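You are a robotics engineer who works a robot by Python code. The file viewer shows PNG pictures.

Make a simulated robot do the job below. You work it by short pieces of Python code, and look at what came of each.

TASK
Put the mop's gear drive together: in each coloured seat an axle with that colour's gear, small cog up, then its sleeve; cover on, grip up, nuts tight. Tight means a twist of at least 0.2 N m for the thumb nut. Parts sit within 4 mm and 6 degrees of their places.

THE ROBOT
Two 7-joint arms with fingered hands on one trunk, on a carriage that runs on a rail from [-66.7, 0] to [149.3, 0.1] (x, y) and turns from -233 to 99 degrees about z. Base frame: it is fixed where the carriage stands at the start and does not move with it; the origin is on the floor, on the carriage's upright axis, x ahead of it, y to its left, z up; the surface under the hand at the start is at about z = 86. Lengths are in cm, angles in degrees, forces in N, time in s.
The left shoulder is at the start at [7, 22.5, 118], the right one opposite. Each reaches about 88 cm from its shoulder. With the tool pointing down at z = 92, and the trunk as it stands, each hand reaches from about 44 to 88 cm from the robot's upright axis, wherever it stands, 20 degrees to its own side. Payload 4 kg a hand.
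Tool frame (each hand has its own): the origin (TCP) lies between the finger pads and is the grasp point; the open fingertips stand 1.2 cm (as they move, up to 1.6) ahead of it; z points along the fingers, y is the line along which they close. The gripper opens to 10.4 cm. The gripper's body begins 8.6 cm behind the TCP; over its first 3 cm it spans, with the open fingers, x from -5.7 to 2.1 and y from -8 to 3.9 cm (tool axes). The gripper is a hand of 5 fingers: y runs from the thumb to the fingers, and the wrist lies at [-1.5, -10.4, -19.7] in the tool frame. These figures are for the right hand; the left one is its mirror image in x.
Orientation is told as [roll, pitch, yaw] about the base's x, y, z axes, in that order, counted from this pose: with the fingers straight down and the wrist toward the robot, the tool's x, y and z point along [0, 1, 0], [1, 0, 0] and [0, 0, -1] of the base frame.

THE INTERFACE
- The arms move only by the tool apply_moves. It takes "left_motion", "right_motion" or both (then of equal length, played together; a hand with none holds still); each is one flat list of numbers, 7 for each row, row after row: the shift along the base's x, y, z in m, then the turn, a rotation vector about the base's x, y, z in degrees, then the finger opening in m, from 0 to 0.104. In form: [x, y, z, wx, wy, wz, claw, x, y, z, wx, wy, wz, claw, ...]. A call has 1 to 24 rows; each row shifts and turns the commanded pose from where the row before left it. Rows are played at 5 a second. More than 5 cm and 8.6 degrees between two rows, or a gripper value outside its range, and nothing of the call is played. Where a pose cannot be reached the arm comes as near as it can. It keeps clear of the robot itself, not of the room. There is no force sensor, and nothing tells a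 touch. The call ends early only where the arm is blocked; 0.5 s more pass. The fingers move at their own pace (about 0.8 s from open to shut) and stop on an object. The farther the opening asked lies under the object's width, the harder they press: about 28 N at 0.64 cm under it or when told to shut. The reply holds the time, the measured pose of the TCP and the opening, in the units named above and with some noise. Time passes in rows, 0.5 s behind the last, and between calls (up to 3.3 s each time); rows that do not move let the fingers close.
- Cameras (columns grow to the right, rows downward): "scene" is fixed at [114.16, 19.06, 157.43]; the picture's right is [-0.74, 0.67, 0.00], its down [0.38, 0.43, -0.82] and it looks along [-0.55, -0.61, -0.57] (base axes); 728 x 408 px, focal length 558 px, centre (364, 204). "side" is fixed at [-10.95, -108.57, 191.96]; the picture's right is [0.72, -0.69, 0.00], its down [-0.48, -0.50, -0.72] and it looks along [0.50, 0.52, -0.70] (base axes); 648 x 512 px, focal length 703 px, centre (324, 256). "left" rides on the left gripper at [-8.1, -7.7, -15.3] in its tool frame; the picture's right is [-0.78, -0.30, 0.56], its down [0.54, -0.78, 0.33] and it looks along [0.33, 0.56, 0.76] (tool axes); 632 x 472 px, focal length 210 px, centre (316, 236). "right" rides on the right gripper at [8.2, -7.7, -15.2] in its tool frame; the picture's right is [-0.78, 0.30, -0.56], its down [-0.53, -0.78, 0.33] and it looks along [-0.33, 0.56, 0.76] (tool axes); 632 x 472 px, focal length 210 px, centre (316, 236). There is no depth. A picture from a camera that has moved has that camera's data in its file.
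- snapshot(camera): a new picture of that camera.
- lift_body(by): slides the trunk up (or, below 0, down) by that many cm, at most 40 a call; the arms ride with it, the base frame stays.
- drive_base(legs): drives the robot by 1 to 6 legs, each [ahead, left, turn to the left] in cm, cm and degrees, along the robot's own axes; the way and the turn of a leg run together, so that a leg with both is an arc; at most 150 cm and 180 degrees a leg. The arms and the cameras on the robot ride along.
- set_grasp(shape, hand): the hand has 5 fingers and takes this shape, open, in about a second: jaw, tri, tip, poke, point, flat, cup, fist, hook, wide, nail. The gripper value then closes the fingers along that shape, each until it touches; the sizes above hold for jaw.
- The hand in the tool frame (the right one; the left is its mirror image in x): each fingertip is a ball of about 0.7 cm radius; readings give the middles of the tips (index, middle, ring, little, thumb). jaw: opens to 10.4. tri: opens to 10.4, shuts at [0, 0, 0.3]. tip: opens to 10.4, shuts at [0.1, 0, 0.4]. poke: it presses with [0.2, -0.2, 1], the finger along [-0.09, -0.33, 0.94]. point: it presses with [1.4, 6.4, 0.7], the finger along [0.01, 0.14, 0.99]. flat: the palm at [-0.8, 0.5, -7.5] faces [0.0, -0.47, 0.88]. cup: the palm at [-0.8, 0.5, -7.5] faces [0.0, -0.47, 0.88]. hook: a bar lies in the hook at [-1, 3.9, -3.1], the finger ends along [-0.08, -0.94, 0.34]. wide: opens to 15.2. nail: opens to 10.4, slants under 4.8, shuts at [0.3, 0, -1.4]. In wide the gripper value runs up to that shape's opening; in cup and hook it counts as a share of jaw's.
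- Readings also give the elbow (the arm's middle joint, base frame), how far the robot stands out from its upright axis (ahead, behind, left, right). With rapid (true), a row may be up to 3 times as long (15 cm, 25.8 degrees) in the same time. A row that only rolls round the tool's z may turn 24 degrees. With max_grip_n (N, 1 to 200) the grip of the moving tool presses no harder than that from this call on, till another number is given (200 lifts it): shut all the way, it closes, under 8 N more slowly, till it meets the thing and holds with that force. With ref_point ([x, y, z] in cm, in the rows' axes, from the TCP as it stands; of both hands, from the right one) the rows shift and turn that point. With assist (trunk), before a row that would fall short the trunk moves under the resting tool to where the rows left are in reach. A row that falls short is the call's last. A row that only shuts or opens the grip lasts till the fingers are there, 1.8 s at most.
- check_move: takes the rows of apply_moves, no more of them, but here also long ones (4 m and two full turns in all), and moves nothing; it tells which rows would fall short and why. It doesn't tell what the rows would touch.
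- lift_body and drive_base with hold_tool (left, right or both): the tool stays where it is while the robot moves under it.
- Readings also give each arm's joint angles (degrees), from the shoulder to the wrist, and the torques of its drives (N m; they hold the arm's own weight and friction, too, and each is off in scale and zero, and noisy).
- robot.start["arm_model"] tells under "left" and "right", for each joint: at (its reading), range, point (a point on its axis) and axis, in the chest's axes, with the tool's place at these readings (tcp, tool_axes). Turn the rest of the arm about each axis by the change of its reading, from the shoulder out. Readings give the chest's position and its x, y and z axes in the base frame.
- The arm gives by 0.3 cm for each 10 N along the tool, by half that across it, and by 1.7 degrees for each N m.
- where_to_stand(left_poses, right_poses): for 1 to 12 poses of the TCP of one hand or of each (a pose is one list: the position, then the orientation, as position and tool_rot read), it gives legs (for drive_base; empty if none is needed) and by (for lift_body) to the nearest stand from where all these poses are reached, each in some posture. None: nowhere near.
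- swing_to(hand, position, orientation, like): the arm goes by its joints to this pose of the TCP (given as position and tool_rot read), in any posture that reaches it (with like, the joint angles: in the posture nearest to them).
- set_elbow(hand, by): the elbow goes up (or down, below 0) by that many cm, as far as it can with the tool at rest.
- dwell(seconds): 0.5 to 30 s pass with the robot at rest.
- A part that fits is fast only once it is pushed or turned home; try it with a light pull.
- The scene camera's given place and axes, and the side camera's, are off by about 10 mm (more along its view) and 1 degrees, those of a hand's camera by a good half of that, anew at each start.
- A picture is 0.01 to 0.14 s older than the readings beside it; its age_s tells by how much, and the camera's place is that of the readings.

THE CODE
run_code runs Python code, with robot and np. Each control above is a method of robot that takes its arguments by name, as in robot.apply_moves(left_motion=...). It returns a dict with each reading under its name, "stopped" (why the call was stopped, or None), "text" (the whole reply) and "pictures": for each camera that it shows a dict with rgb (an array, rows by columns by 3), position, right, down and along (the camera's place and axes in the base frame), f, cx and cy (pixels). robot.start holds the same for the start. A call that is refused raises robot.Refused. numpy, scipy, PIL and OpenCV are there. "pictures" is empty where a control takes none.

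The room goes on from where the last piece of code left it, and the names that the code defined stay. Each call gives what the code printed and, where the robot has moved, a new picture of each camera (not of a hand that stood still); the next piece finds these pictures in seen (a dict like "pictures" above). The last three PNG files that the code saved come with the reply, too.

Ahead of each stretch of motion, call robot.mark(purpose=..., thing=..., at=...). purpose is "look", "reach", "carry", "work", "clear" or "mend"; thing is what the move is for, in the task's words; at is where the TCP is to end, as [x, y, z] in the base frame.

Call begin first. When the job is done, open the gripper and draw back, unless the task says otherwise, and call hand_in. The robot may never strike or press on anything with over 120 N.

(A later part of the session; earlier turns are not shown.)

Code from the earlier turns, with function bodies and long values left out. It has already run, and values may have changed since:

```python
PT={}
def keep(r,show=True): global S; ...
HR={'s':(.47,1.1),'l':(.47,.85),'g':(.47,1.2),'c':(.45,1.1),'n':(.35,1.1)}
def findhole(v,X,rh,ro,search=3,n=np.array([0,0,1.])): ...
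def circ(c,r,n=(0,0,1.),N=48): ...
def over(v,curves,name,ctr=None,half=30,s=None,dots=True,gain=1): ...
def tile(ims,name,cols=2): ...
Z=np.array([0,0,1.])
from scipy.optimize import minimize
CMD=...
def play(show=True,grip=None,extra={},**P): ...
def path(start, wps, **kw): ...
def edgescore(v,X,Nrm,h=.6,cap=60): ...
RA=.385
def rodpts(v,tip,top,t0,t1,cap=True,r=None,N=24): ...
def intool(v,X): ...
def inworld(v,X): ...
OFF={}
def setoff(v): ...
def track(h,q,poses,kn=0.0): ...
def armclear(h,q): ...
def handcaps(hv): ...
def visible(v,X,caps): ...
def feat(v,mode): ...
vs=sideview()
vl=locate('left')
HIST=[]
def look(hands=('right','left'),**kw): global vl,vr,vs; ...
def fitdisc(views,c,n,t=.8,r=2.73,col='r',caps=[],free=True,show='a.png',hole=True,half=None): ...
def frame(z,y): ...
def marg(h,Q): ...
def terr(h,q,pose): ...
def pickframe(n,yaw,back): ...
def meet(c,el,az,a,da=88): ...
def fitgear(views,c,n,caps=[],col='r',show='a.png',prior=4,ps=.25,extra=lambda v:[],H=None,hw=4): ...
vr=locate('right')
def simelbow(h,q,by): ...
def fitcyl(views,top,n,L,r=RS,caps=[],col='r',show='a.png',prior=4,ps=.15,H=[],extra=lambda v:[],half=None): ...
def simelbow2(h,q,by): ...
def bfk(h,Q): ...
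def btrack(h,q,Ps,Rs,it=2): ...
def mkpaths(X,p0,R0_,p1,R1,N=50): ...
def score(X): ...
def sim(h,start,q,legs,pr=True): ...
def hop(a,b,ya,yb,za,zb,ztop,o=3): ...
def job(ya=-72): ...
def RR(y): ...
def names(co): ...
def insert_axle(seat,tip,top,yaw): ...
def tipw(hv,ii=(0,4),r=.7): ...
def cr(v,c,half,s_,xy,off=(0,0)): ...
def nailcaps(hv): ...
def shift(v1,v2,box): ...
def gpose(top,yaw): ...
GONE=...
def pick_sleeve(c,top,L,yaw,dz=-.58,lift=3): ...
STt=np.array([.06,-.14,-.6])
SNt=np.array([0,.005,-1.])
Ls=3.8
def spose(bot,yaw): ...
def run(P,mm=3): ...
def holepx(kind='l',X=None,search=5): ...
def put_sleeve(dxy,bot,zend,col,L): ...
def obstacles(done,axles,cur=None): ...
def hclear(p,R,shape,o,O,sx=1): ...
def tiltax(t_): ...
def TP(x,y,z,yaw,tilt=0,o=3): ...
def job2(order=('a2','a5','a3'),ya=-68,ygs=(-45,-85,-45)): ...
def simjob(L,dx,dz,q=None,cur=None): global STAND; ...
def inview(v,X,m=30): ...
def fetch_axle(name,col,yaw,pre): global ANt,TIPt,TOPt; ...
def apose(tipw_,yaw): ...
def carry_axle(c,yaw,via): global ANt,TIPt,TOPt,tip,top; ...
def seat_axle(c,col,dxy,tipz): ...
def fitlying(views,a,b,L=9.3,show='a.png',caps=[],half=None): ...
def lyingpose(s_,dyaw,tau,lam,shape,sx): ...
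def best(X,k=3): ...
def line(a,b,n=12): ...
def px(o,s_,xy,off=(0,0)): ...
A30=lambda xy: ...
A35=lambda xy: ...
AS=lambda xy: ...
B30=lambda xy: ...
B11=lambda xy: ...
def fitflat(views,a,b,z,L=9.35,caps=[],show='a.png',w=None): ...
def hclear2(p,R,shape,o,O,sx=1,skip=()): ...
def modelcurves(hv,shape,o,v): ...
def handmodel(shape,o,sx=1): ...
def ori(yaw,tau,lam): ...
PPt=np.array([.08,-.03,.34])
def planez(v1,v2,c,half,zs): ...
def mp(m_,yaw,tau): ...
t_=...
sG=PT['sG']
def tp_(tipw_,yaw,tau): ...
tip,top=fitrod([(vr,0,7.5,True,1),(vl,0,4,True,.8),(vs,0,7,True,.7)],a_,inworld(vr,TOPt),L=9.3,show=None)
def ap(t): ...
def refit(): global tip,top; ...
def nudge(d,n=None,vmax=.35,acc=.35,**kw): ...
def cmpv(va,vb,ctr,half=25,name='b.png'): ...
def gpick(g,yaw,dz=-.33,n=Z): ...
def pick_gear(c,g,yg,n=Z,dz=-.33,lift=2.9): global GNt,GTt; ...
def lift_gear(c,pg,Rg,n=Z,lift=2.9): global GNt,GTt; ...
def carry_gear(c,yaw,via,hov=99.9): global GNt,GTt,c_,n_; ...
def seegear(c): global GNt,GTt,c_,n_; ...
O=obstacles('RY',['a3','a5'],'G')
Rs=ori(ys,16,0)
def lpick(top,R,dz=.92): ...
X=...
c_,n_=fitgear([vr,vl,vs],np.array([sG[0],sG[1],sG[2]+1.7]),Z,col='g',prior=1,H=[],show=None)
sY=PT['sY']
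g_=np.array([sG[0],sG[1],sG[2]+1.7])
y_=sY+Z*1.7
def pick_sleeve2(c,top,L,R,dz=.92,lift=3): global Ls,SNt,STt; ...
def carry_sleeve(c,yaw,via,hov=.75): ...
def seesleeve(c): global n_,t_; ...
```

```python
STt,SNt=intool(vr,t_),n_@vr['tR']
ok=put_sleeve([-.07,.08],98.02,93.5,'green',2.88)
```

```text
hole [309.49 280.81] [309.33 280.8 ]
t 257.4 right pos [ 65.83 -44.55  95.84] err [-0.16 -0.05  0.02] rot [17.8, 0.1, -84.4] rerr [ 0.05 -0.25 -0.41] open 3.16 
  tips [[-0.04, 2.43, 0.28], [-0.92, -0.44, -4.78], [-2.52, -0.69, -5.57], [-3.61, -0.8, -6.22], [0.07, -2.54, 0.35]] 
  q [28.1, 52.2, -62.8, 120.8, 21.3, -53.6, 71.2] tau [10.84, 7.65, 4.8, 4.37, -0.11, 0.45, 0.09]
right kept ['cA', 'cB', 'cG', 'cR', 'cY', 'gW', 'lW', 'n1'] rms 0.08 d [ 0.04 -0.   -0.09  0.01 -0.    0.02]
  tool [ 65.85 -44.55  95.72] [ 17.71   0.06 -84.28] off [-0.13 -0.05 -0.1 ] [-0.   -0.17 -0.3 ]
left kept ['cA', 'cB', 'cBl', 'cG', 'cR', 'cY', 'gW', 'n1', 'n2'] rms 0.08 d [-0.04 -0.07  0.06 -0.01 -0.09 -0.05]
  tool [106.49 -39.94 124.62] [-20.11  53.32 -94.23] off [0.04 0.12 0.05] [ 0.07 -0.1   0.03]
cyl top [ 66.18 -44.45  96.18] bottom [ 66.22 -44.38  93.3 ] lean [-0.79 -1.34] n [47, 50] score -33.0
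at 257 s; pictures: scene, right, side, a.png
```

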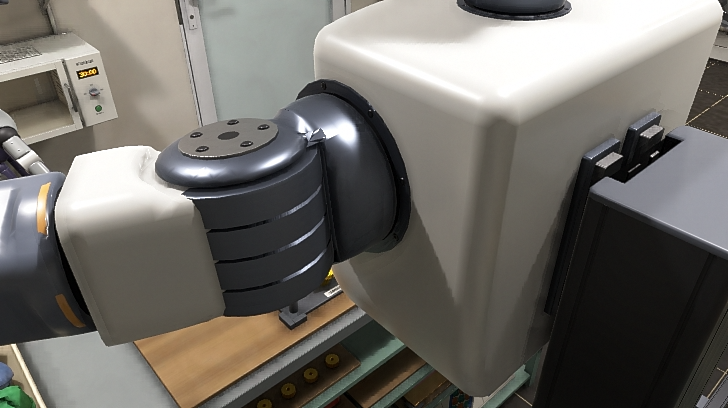

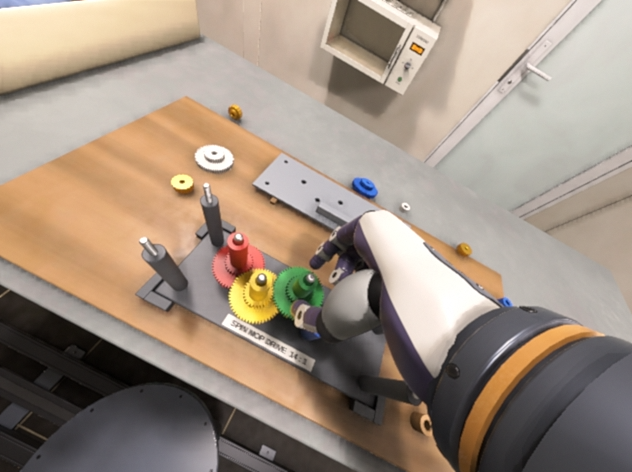

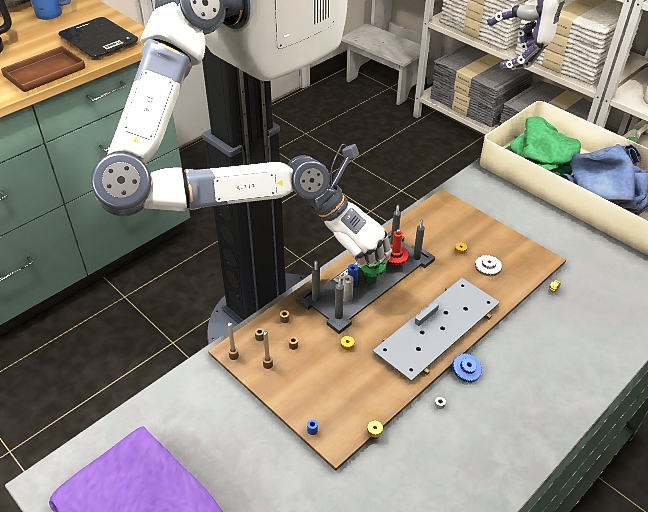

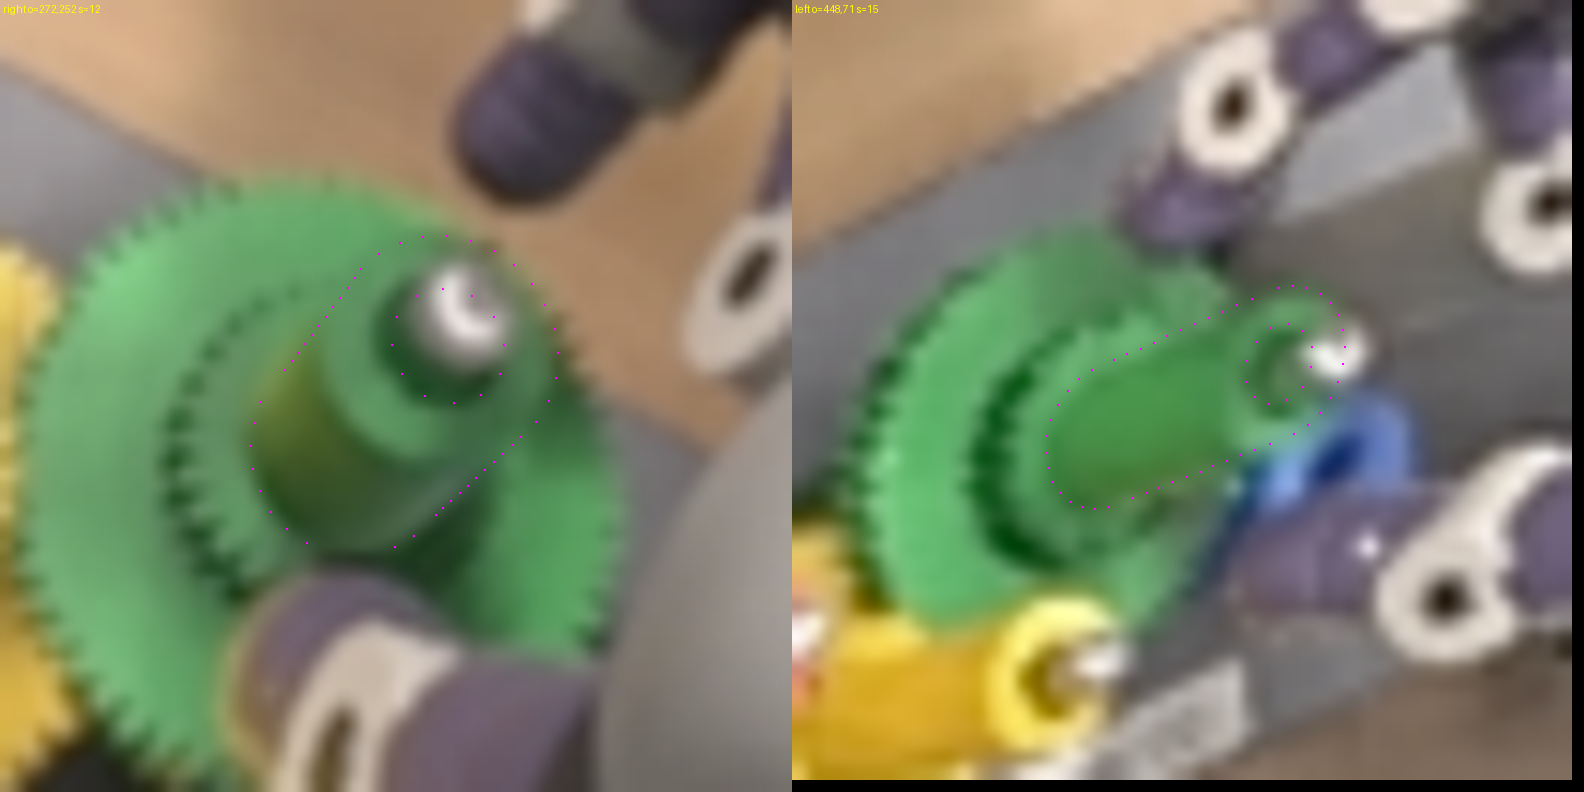

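```python
pc,Rc=CMD['right'][:2];O=obstacles('RYG',['a3']);a=PT['a5'].copy();a[2]=96.4;sB=PT['sB'];OFF['right']=(np.array([-.05,-.04,-.07]),np.eye(3))
for ya,tau in((-73,0),(-80,0),(-88,0),(-73,8),(-85,8)):
    Rg=ori(ya,tau,0);pg=a-Z*1.0-Rg@PPt;Rb=ori(-92,tau,0);pb=np.array([sB[0],sB[1],96.3])-Rb@PPt
    P=path(CMD['right'],[(np.array([pc[0],pc[1],101]),Rc,None),(np.array([pg[0]+2,pg[1],101.3]),Rg,None),(pg+Z*3,Rg,None),(pg,Rg,None)])
    P2=path(list(P[-1]),[(pg+Z*3.5,Rg,None),(np.array([50,-43.3,104]),ori((ya-92)/2,tau,0),None),(pb+Z*8,Rb,None),(pb,Rb,None)])
    Q=track('right',S['right_joint angles'],P+P2)
    print(ya,tau,Q[len(P)-1].round(),Q[-1].round(),'marg %.1f %.1f j2 %.0f'%(marg('right',Q[:len(P)]),marg('right',Q[len(P):]),Q[:,1].max()),'arm %.1f'%min(armclear('right',q)[0] for q in Q),hclear(pg,Rg,'tip',2.6,O),hclear(pb,Rb,'tip',2.6,O),hclear(pb,Rb,'nail',10.4,O))
```

```text
-73 0 [ 32.  84. -67. 106.  59. -23.  21.] [ 32.  49. -70. 128.  11. -81.  76.] marg 16.7 7.5 j2 87 arm 7.7 (2.41, 'a3', [-0.0, -3.2, -1.5]) (2.04, 'lG', [0.1, 2.2, 0.1]) (3.6, 'pFRs', [-4.3, 2.3, -4.2])
-80 0 [ 29.  83. -65. 108.  45. -26.  39.] [ 32.  49. -69. 128.  10. -81.  76.] marg 16.6 7.5 j2 87 arm 7.7 (2.57, 'a3', [-0.0, -3.2, -1.5]) (2.04, 'lG', [0.1, 2.2, 0.1]) (3.6, 'pFRs', [-4.3, 2.3, -4.2])
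-88 0 [ 27.  83. -63. 110.  35. -31.  55.] [ 31.  49. -68. 128.  10. -81.  75.] marg 16.5 7.4 j2 86 arm 7.7 (2.83, 'a3', [-0.0, -3.2, -1.5]) (2.04, 'lG', [0.1, 2.2, 0.1]) (3.6, 'pFRs', [-4.3, 2.3, -4.2])
-73 8 [ 33.  83. -67. 101.  89. -21.  -4.] [ 31.  54. -69. 128.  13. -70.  81.] marg 16.9 7.8 j2 87 arm 7.7 (2.33, 'a3', [-0.0, -3.2, -1.5]) (2.07, 'lG', [0.1, 2.2, 0.1]) (2.85, 'pFRs', [-4.3, 2.3, -4.2])
-85 8 [ 28.  84. -64. 105.  57. -21.  36.] [ 29.  54. -66. 128.  13. -70.  79.] marg 16.7 7.6 j2 88 arm 7.7 (2.56, 'a3', [-0.0, -3.2, -1.5]) (2.07, 'lG', [0.1, 2.2, 0.1]) (2.85, 'pFRs', [-4.3, 2.3, -4.2])
at 257 s; pictures: none, as the robot has not moved
```

```python
ok=fetch_axle('a5','blue',-85,[(np.array([pc[0],pc[1],101.2]),Rc,None)])
```

```text
12 [ 28.  87. -62. 114.  35. -29.  54.] marg 16.1 j2 88 clear 7.6 every row is in reach
t 260.3 right pos [ 37.04 -45.5   98.95] err [-0.02 -0.06 -0.09] rot [-0.3, -3.6, -85.2] rerr [-0.44 -0.2  -0.2 ] open 2.58 
  tips [[0.02, 2.0, 0.39], [-0.91, -0.42, -4.69], [-2.53, -0.74, -5.46], [-3.62, -0.75, -6.08], [-0.02, -2.07, 0.27]] 
  q [26.2, 87.6, -60.2, 114.2, 35.0, -28.1, 54.1] tau [7.55, 14.67, 5.88, 0.55, -0.03, 0.43, 0.12]
right kept ['cA', 'cB', 'cBl', 'cC', 'cD', 'cG', 'cR', 'cW', 'lB', 'lW', 'n2', 'n3', 'sW'] rms 0.18 d [ 0.14  0.09 -0.2   0.12  0.08  0.07]
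  tool [ 36.89 -45.42  98.96] [ -0.44  -3.51 -85.04] off [-0.17  0.01 -0.08] [-0.36 -0.05 -0.05]
left kept ['cA', 'cB', 'cBl', 'cG', 'cR', 'cY', 'gW', 'n1', 'n2', 'sB', 'sW'] rms 0.10 d [-0.05 -0.07 -0.01 -0.06 -0.07 -0.07]
  tool [106.5  -39.94 124.68] [-20.09  53.36 -94.2 ] off [0.06 0.12 0.11] [ 0.11 -0.11  0.05]
axle top [ 37.15 -45.41  96.41] from seat [-0.   -0.03  7.41]
t 263.9 right pos [ 37.17 -45.61  99.35] err [-0.05 -0.08  0.01] rot [-0.3, -3.4, -85.1] rerr [-0.24 -0.18 -0.1 ] open 0.42 
  tips [[0.18, 0.9, 0.33], [-0.9, -0.18, -5.78], [-2.5, -0.5, -6.55], [-3.66, -0.67, -7.07], [-0.04, -0.88, 0.3]] 
  q [26.0, 87.5, -59.5, 114.6, 35.3, -28.9, 53.9] tau [8.44, 14.85, 6.36, 0.78, 0.03, 0.3, 0.06]
right kept ['cA', 'cB', 'cBl', 'cC', 'cD', 'cG', 'cR', 'cW', 'lB', 'lW', 'n2', 'n3', 'sW'] rms 0.13 d [ 0.04 -0.07 -0.16 -0.01  0.03  0.04]
  tool [ 37.1  -45.5   99.22] [ -0.47  -3.47 -85.1 ] off [-0.13  0.03 -0.12] [-0.32 -0.01 -0.11]
left kept ['cA', 'cB', 'cBl', 'cG', 'cR', 'cY', 'gW', 'n1', 'n2', 'sB', 'sW'] rms 0.08 d [-0.04 -0.07  0.02 -0.05 -0.08 -0.07]
  tool [106.48 -39.94 124.66] [-20.09  53.36 -94.21] off [0.03 0.12 0.09] [ 0.1  -0.11  0.05]
tip [ 37.24 -45.61  90.55] top [ 37.27 -45.37  99.84] L 9.30 lean deg [0.21 1.46] score -92.9
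[ 0.21 -0.41  8.66] [ 0.18 -0.08 -0.63]
at 264 s; pictures: scene, right, side, b.png, a.png
```

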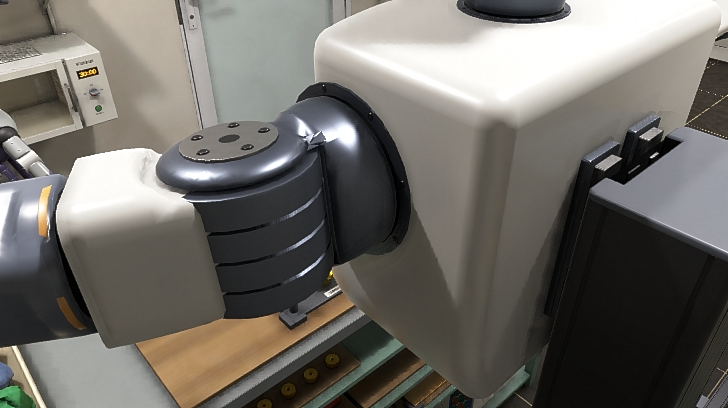

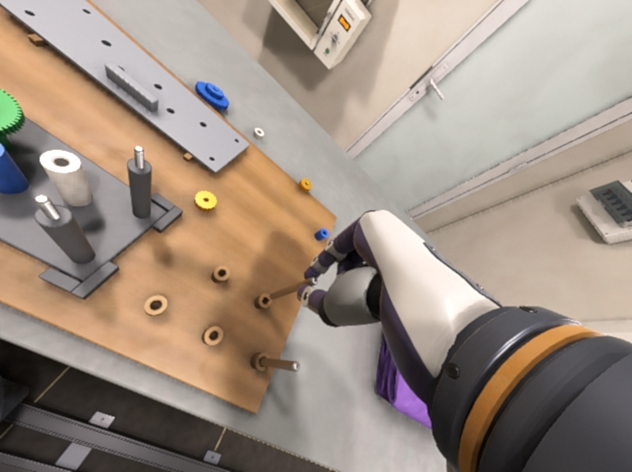

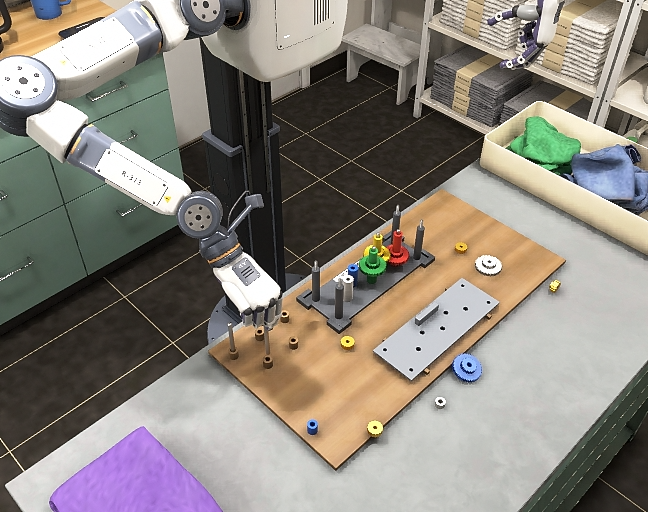

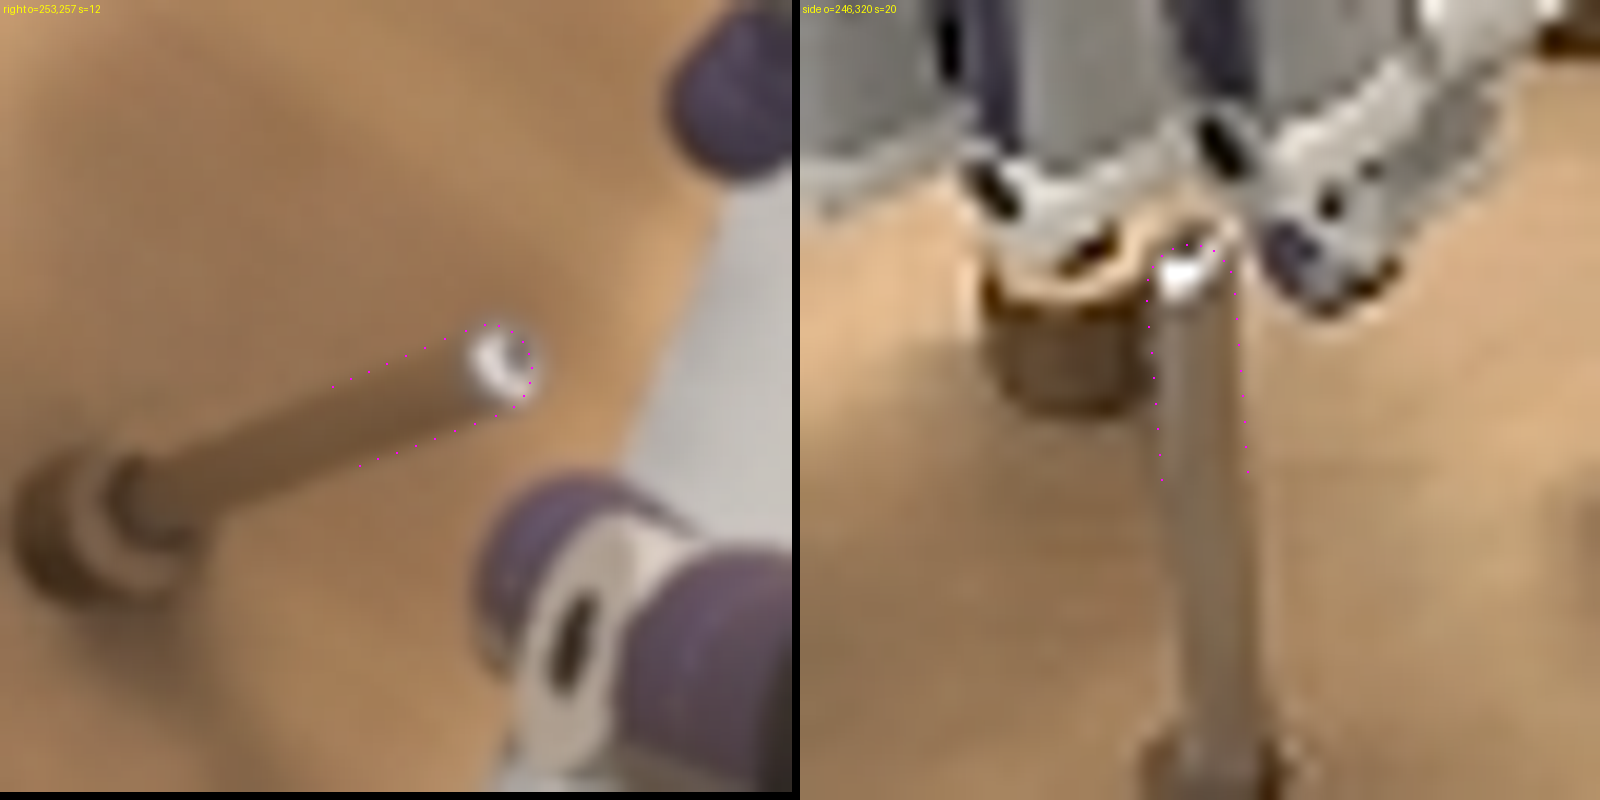

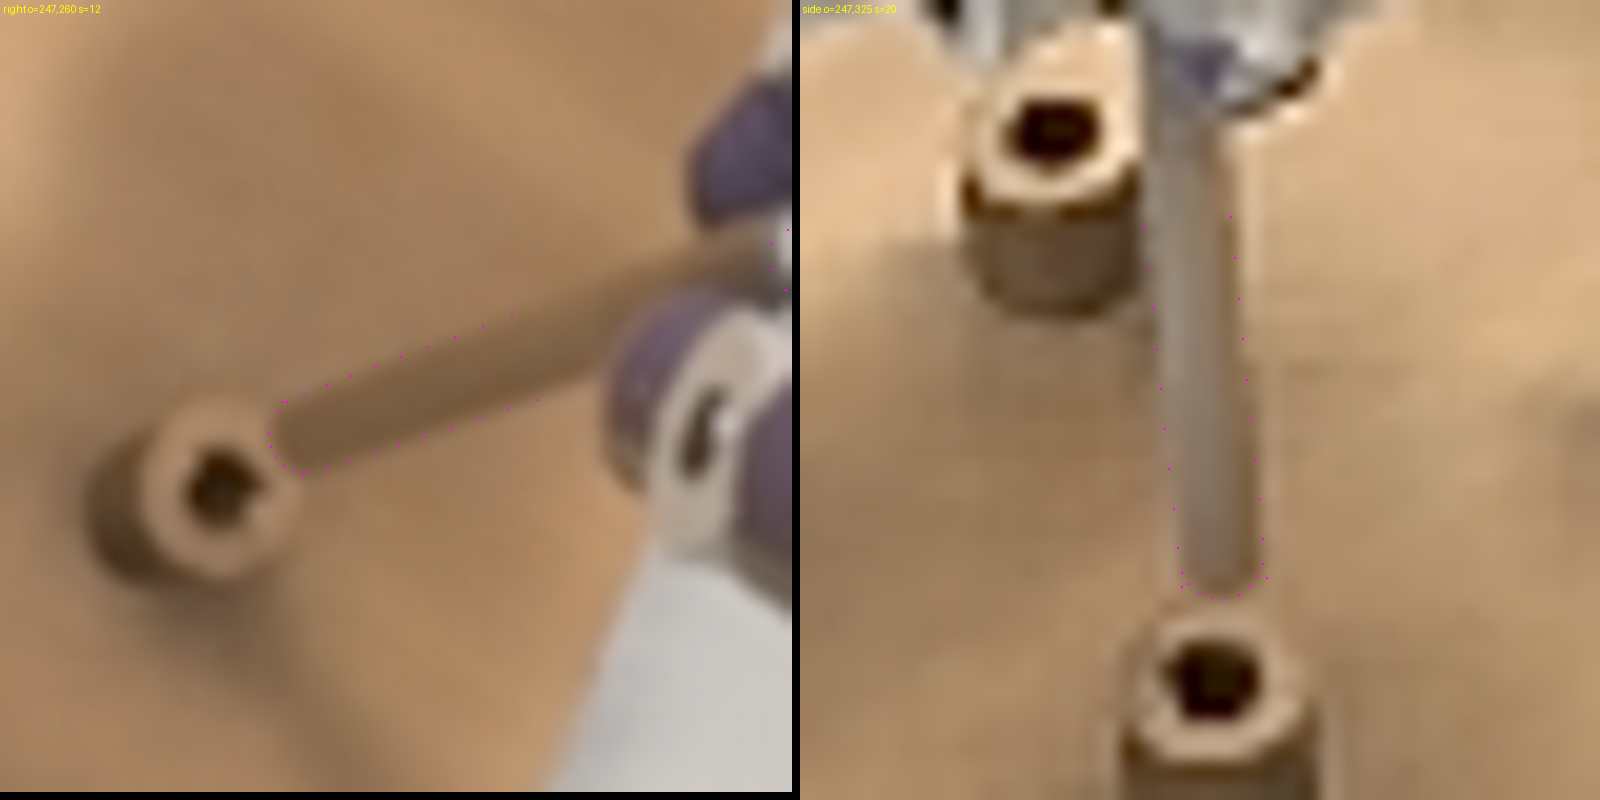

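```python
carry_axle('B',-90,[(42,-44.6,94,-86),(50,-43.35,96.3,-88)])
s_=sB;tile([over(v,[rodpts(v,tip,top,0,9.3,True,N=14)[0],circ(s_,.42,N=10),circ(s_,1.1,N=14)],None,ctr=tip+Z*2,half=h_,gain=1.3) for v,h_ in((vr,44),(vl,30),(vs,30))],'a.png')
```

```text
[[38.1, -45.3, 91.3], [40.1, -44.9, 92.7], [42.8, -44.4, 94.2], [45.7, -44.0, 95.2], [48.7, -43.5, 96.0], [51.8, -43.2, 96.4], [55.0, -42.9, 96.4], [58.1, -42.6, 96.4], [61.2, -42.4, 96.4], [62.4, -42.3, 94.9], [62.6, -42.3, 94.0]]
11 [ 34.  49. -63. 135.  15. -88.  71.] marg 6.4 j2 87 clear 12.9 every row is in reach
t 266.5 right pos [ 62.43 -42.56 102.49] err [-0.17 -0.01 -0.19] rot [-0.7, -2.2, -90.1] rerr [-0.13 -0.34 -0.11] open 0.42 
  tips [[0.18, 0.9, 0.33], [-0.98, -0.2, -5.95], [-2.47, -0.41, -6.64], [-3.72, -0.53, -7.12], [-0.04, -0.88, 0.3]] 
  q [35.6, 50.0, -64.8, 134.6, 15.4, -87.3, 72.3] tau [10.64, 6.45, 4.67, 3.91, -0.4, 0.21, 0.13]
right kept ['cA', 'cB', 'cBl', 'cC', 'cG', 'cR', 'cW', 'cY', 'gW', 'lW', 'n1'] rms 0.18 d [-0.01  0.03  0.08  0.04  0.07 -0.12]
  tool [ 62.54 -42.67 102.58] [ -0.94  -2.07 -90.06] off [-0.07 -0.12 -0.11] [ 0.   -0.1  -0.07]
left kept ['cA', 'cB', 'cBl', 'cG', 'cR', 'cY', 'gW', 'n1', 'n2', 'sW'] rms 0.10 d [-0.03 -0.07  0.04 -0.04 -0.07 -0.07]
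  tool [106.46 -39.95 124.64] [-20.1   53.34 -94.22] off [0.02 0.11 0.07] [ 0.09 -0.11  0.04]
tip [ 62.68 -42.61  93.98] top [ 62.74 -42.49 103.26] L 9.29 lean deg [0.37 0.74] score -123.6
[ 0.28 -0.37  8.59] [ 0.19 -0.16 -0.7 ] tip-seat [-0.02 -0.28  1.41]
at 267 s; pictures: scene, right, side, a.png
```

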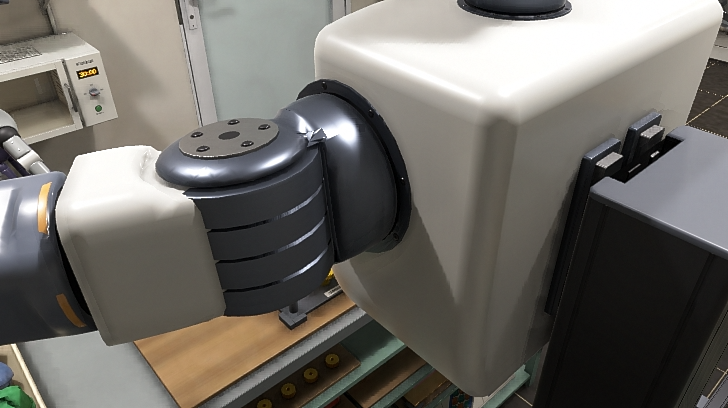

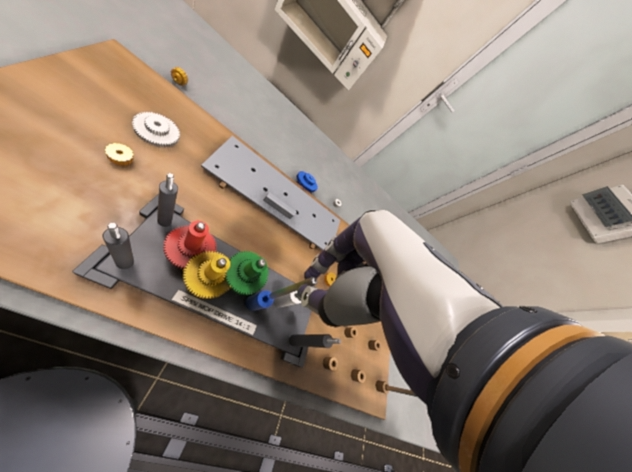

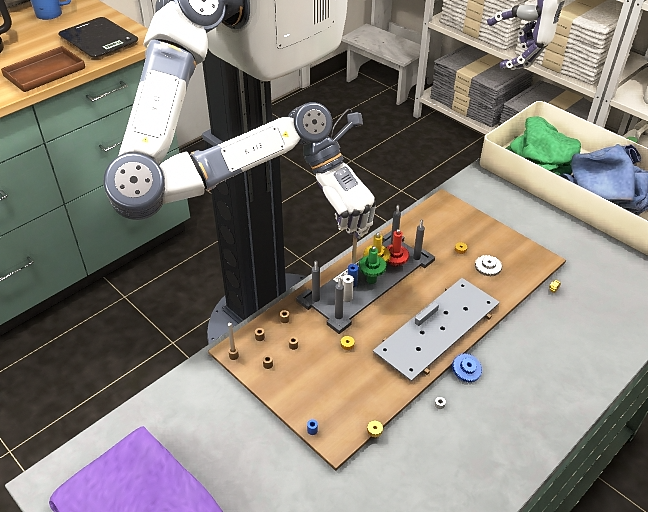

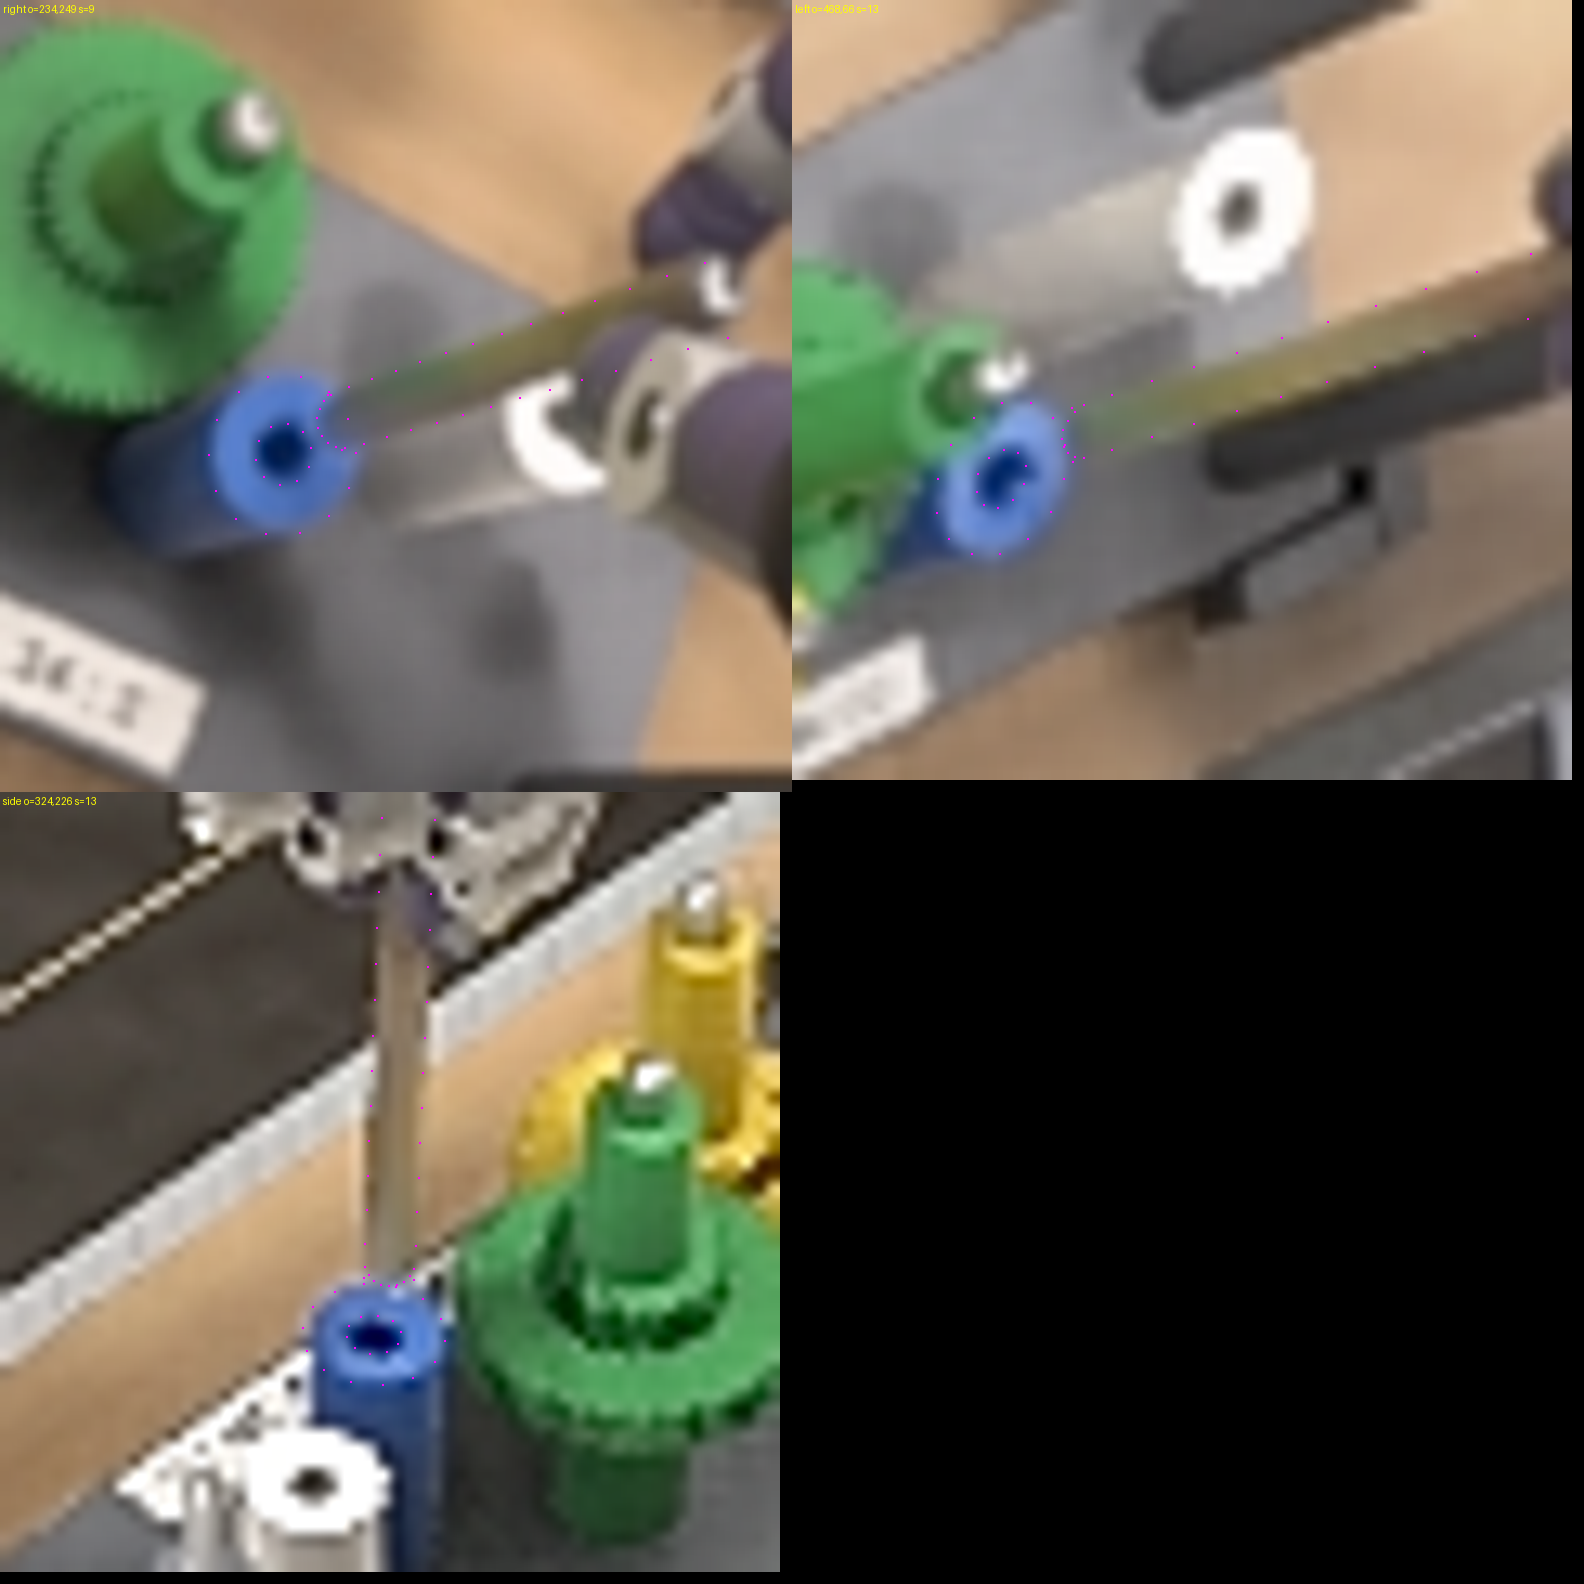

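```python
TIPt,TOPt=intool(vr,tip),intool(vr,top);ANt=(TOPt-TIPt)/np.linalg.norm(TOPt-TIPt);setoff(vr)
P=path(CMD['right'],[(*apose(s_+Z*.4,-90),None)],vmax=.6,acc=.5)
play(right=P);refit()
```

```text
t 267.7 right pos [ 62.55 -42.55 101.56] err [-0.02 -0.17 -0.11] rot [-0.5, -1.8, -90.0] rerr [-0.46 -0.17 -0.08] open 0.47 
  tips [[0.31, 0.87, 0.41], [-0.98, -0.2, -5.95], [-2.47, -0.41, -6.64], [-3.72, -0.53, -7.12], [-0.04, -0.88, 0.3]] 
  q [35.6, 50.5, -66.4, 133.8, 14.8, -85.5, 73.3] tau [10.83, 5.27, 4.49, 3.73, -0.41, 0.25, 0.13]
right kept ['cA', 'cB', 'cBl', 'cC', 'cG', 'cR', 'cW', 'cY', 'gW', 'lW', 'n1'] rms 0.16 d [-0.03 -0.07  0.01  0.01 -0.02  0.05]
  tool [ 62.51 -42.49 101.56] [ -0.67  -1.88 -90.1 ] off [-0.05 -0.11 -0.11] [-0.55  0.   -0.18]
left kept ['cA', 'cB', 'cBl', 'cG', 'cR', 'cY', 'gW', 'n1', 'n2', 'sW'] rms 0.09 d [-0.04 -0.07  0.02 -0.04 -0.08 -0.06]
  tool [106.48 -39.96 124.65] [-20.09  53.35 -94.2 ] off [0.04 0.11 0.08] [ 0.09 -0.11  0.05]
tip [ 62.93 -42.2   92.6 ] top [ 62.71 -42.4  101.93] L 9.34 lean deg [-1.32 -1.2 ] score -138.1
[ 0.52 -0.58  8.95] [ 0.2  -0.08 -0.38] tip-seat [0.23 0.12 0.03]
at 268 s; pictures: scene, right, side, a.png
```

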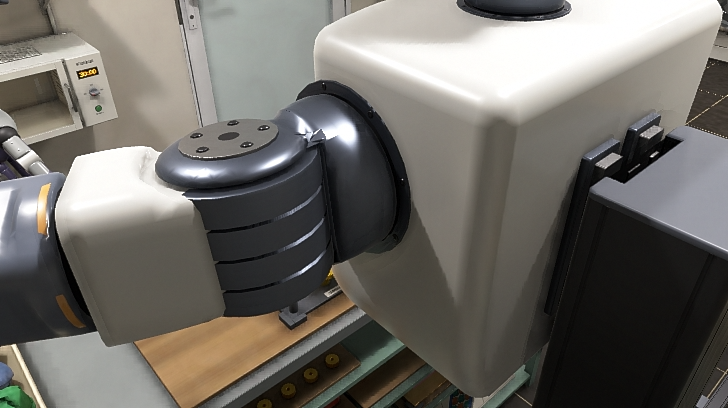

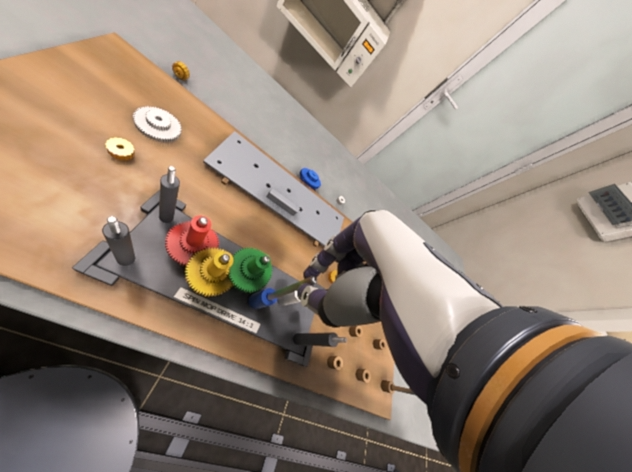

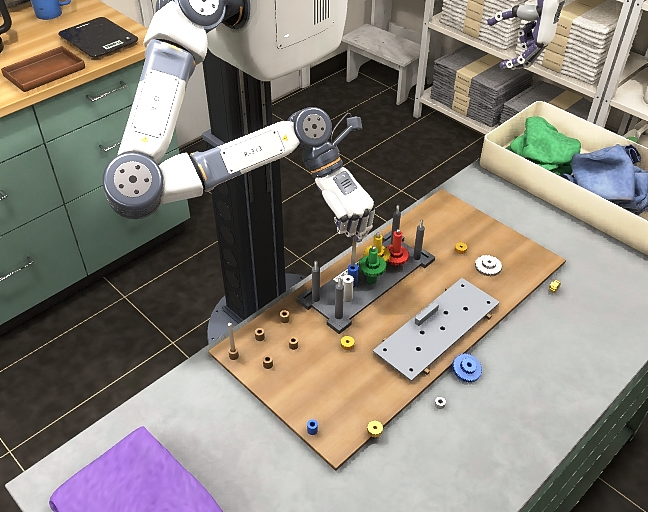

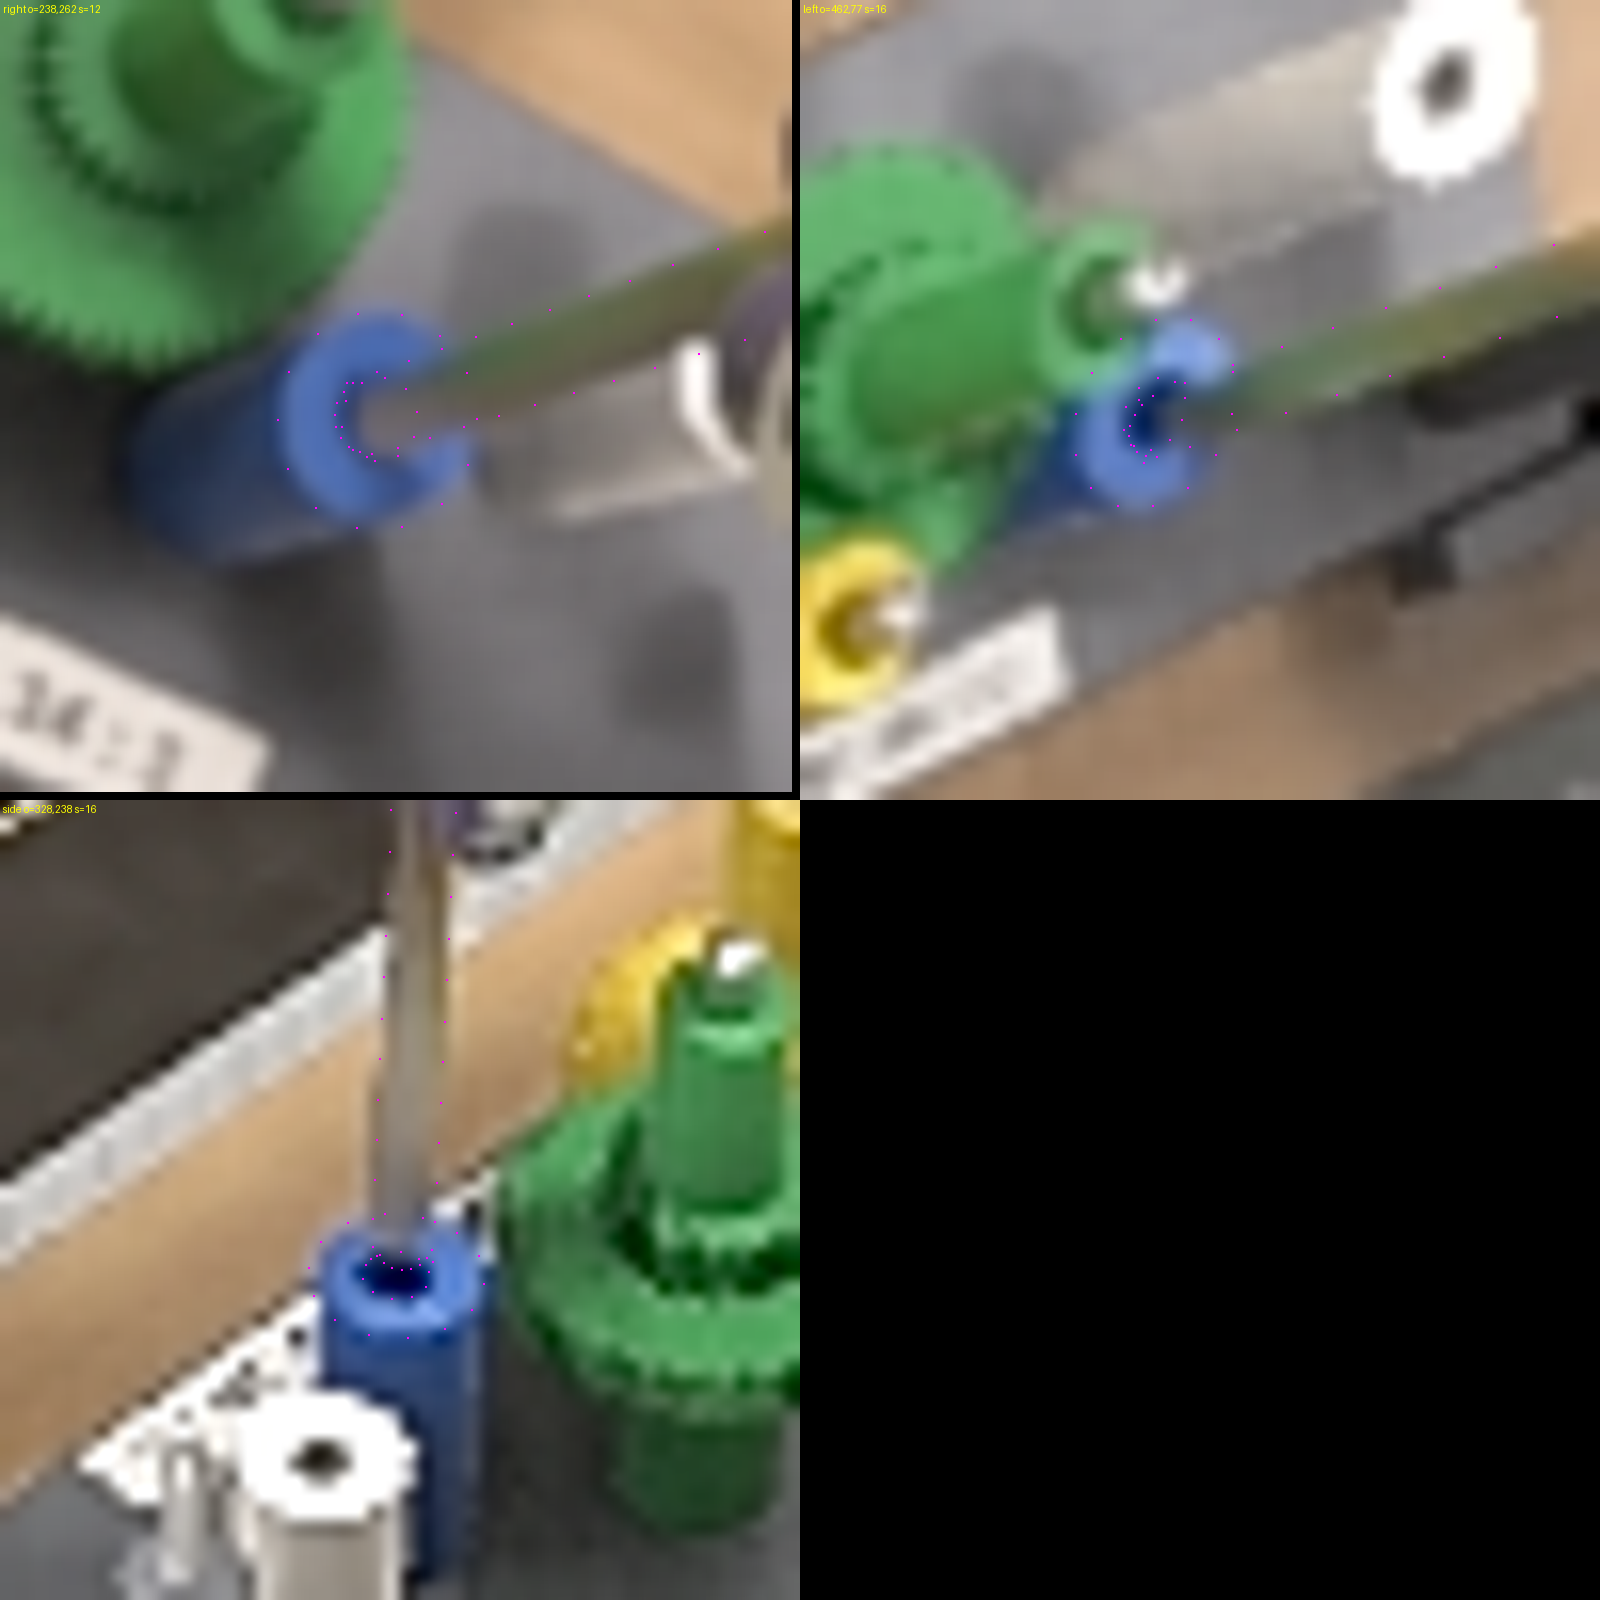

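```python
def fitline(specs,a,b,z0,r=None):
    # a: lower point, b: upper point of the rod's axis; returns the line's point at z0 and its lean
    d=(b-a)/(b-a)[2];p0=a+d*(z0-a[2])
    def un(x): return p0+[x[0],x[1],0],d+[x[2]/8,x[3]/8,0]
    def c(x):
        p,dd=un(x);s=0
        for v,t0,t1,w in specs:
            X,Nn=rodpts(v,p,p+dd*9,t0,t1,False,r=r,N=30);s-=w*edgescore(v,X,Nn,cap=40).mean()
        return s+np.sum(x**2)/.4**2*.5
    R_=[minimize(c,x0,method='Nelder-Mead',options=dict(initial_simplex=np.vstack([x0,x0+np.eye(4)*.08]),xatol=.003,fatol=.005)) for x0 in np.array([[0,0,0,0],[.15,0,0,0],[-.15,0,0,0],[0,.15,0,0],[0,-.15,0,0.]])]
    s=min(R_,key=lambda r_:r_.fun);p,dd=un(s.x);print('line at seat',p-s_,'lean',np.degrees(dd[:2]),'%.1f'%s.fun);return p,dd
for sp in([(vr,1.2,6,1),(vl,1.2,7,1),(vs,.9,7,1)],[(vl,1.2,7,1),(vs,.9,7,1)],[(vr,1.2,6,1),(vs,.9,7,1)]): fitline(sp,inworld(vr,TIPt),inworld(vr,TOPt),s_[2])
print(RA,inworld(vr,TIPt)-s_)
cmpv(HIST[-2]['vr'],vr,(293,288),half=28)
```

```text
line at seat [0.15 0.16 0.  ] lean [-0.4  -1.58] -91.7
line at seat [0.09 0.17 0.  ] lean [ 0.84 -1.55] -66.4
line at seat [-0.02  0.01  0.  ] lean [ 0.03 -1.36] -60.6
0.385 [-0.   -0.07  0.4 ]
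at 268 s; pictures: b.png
```

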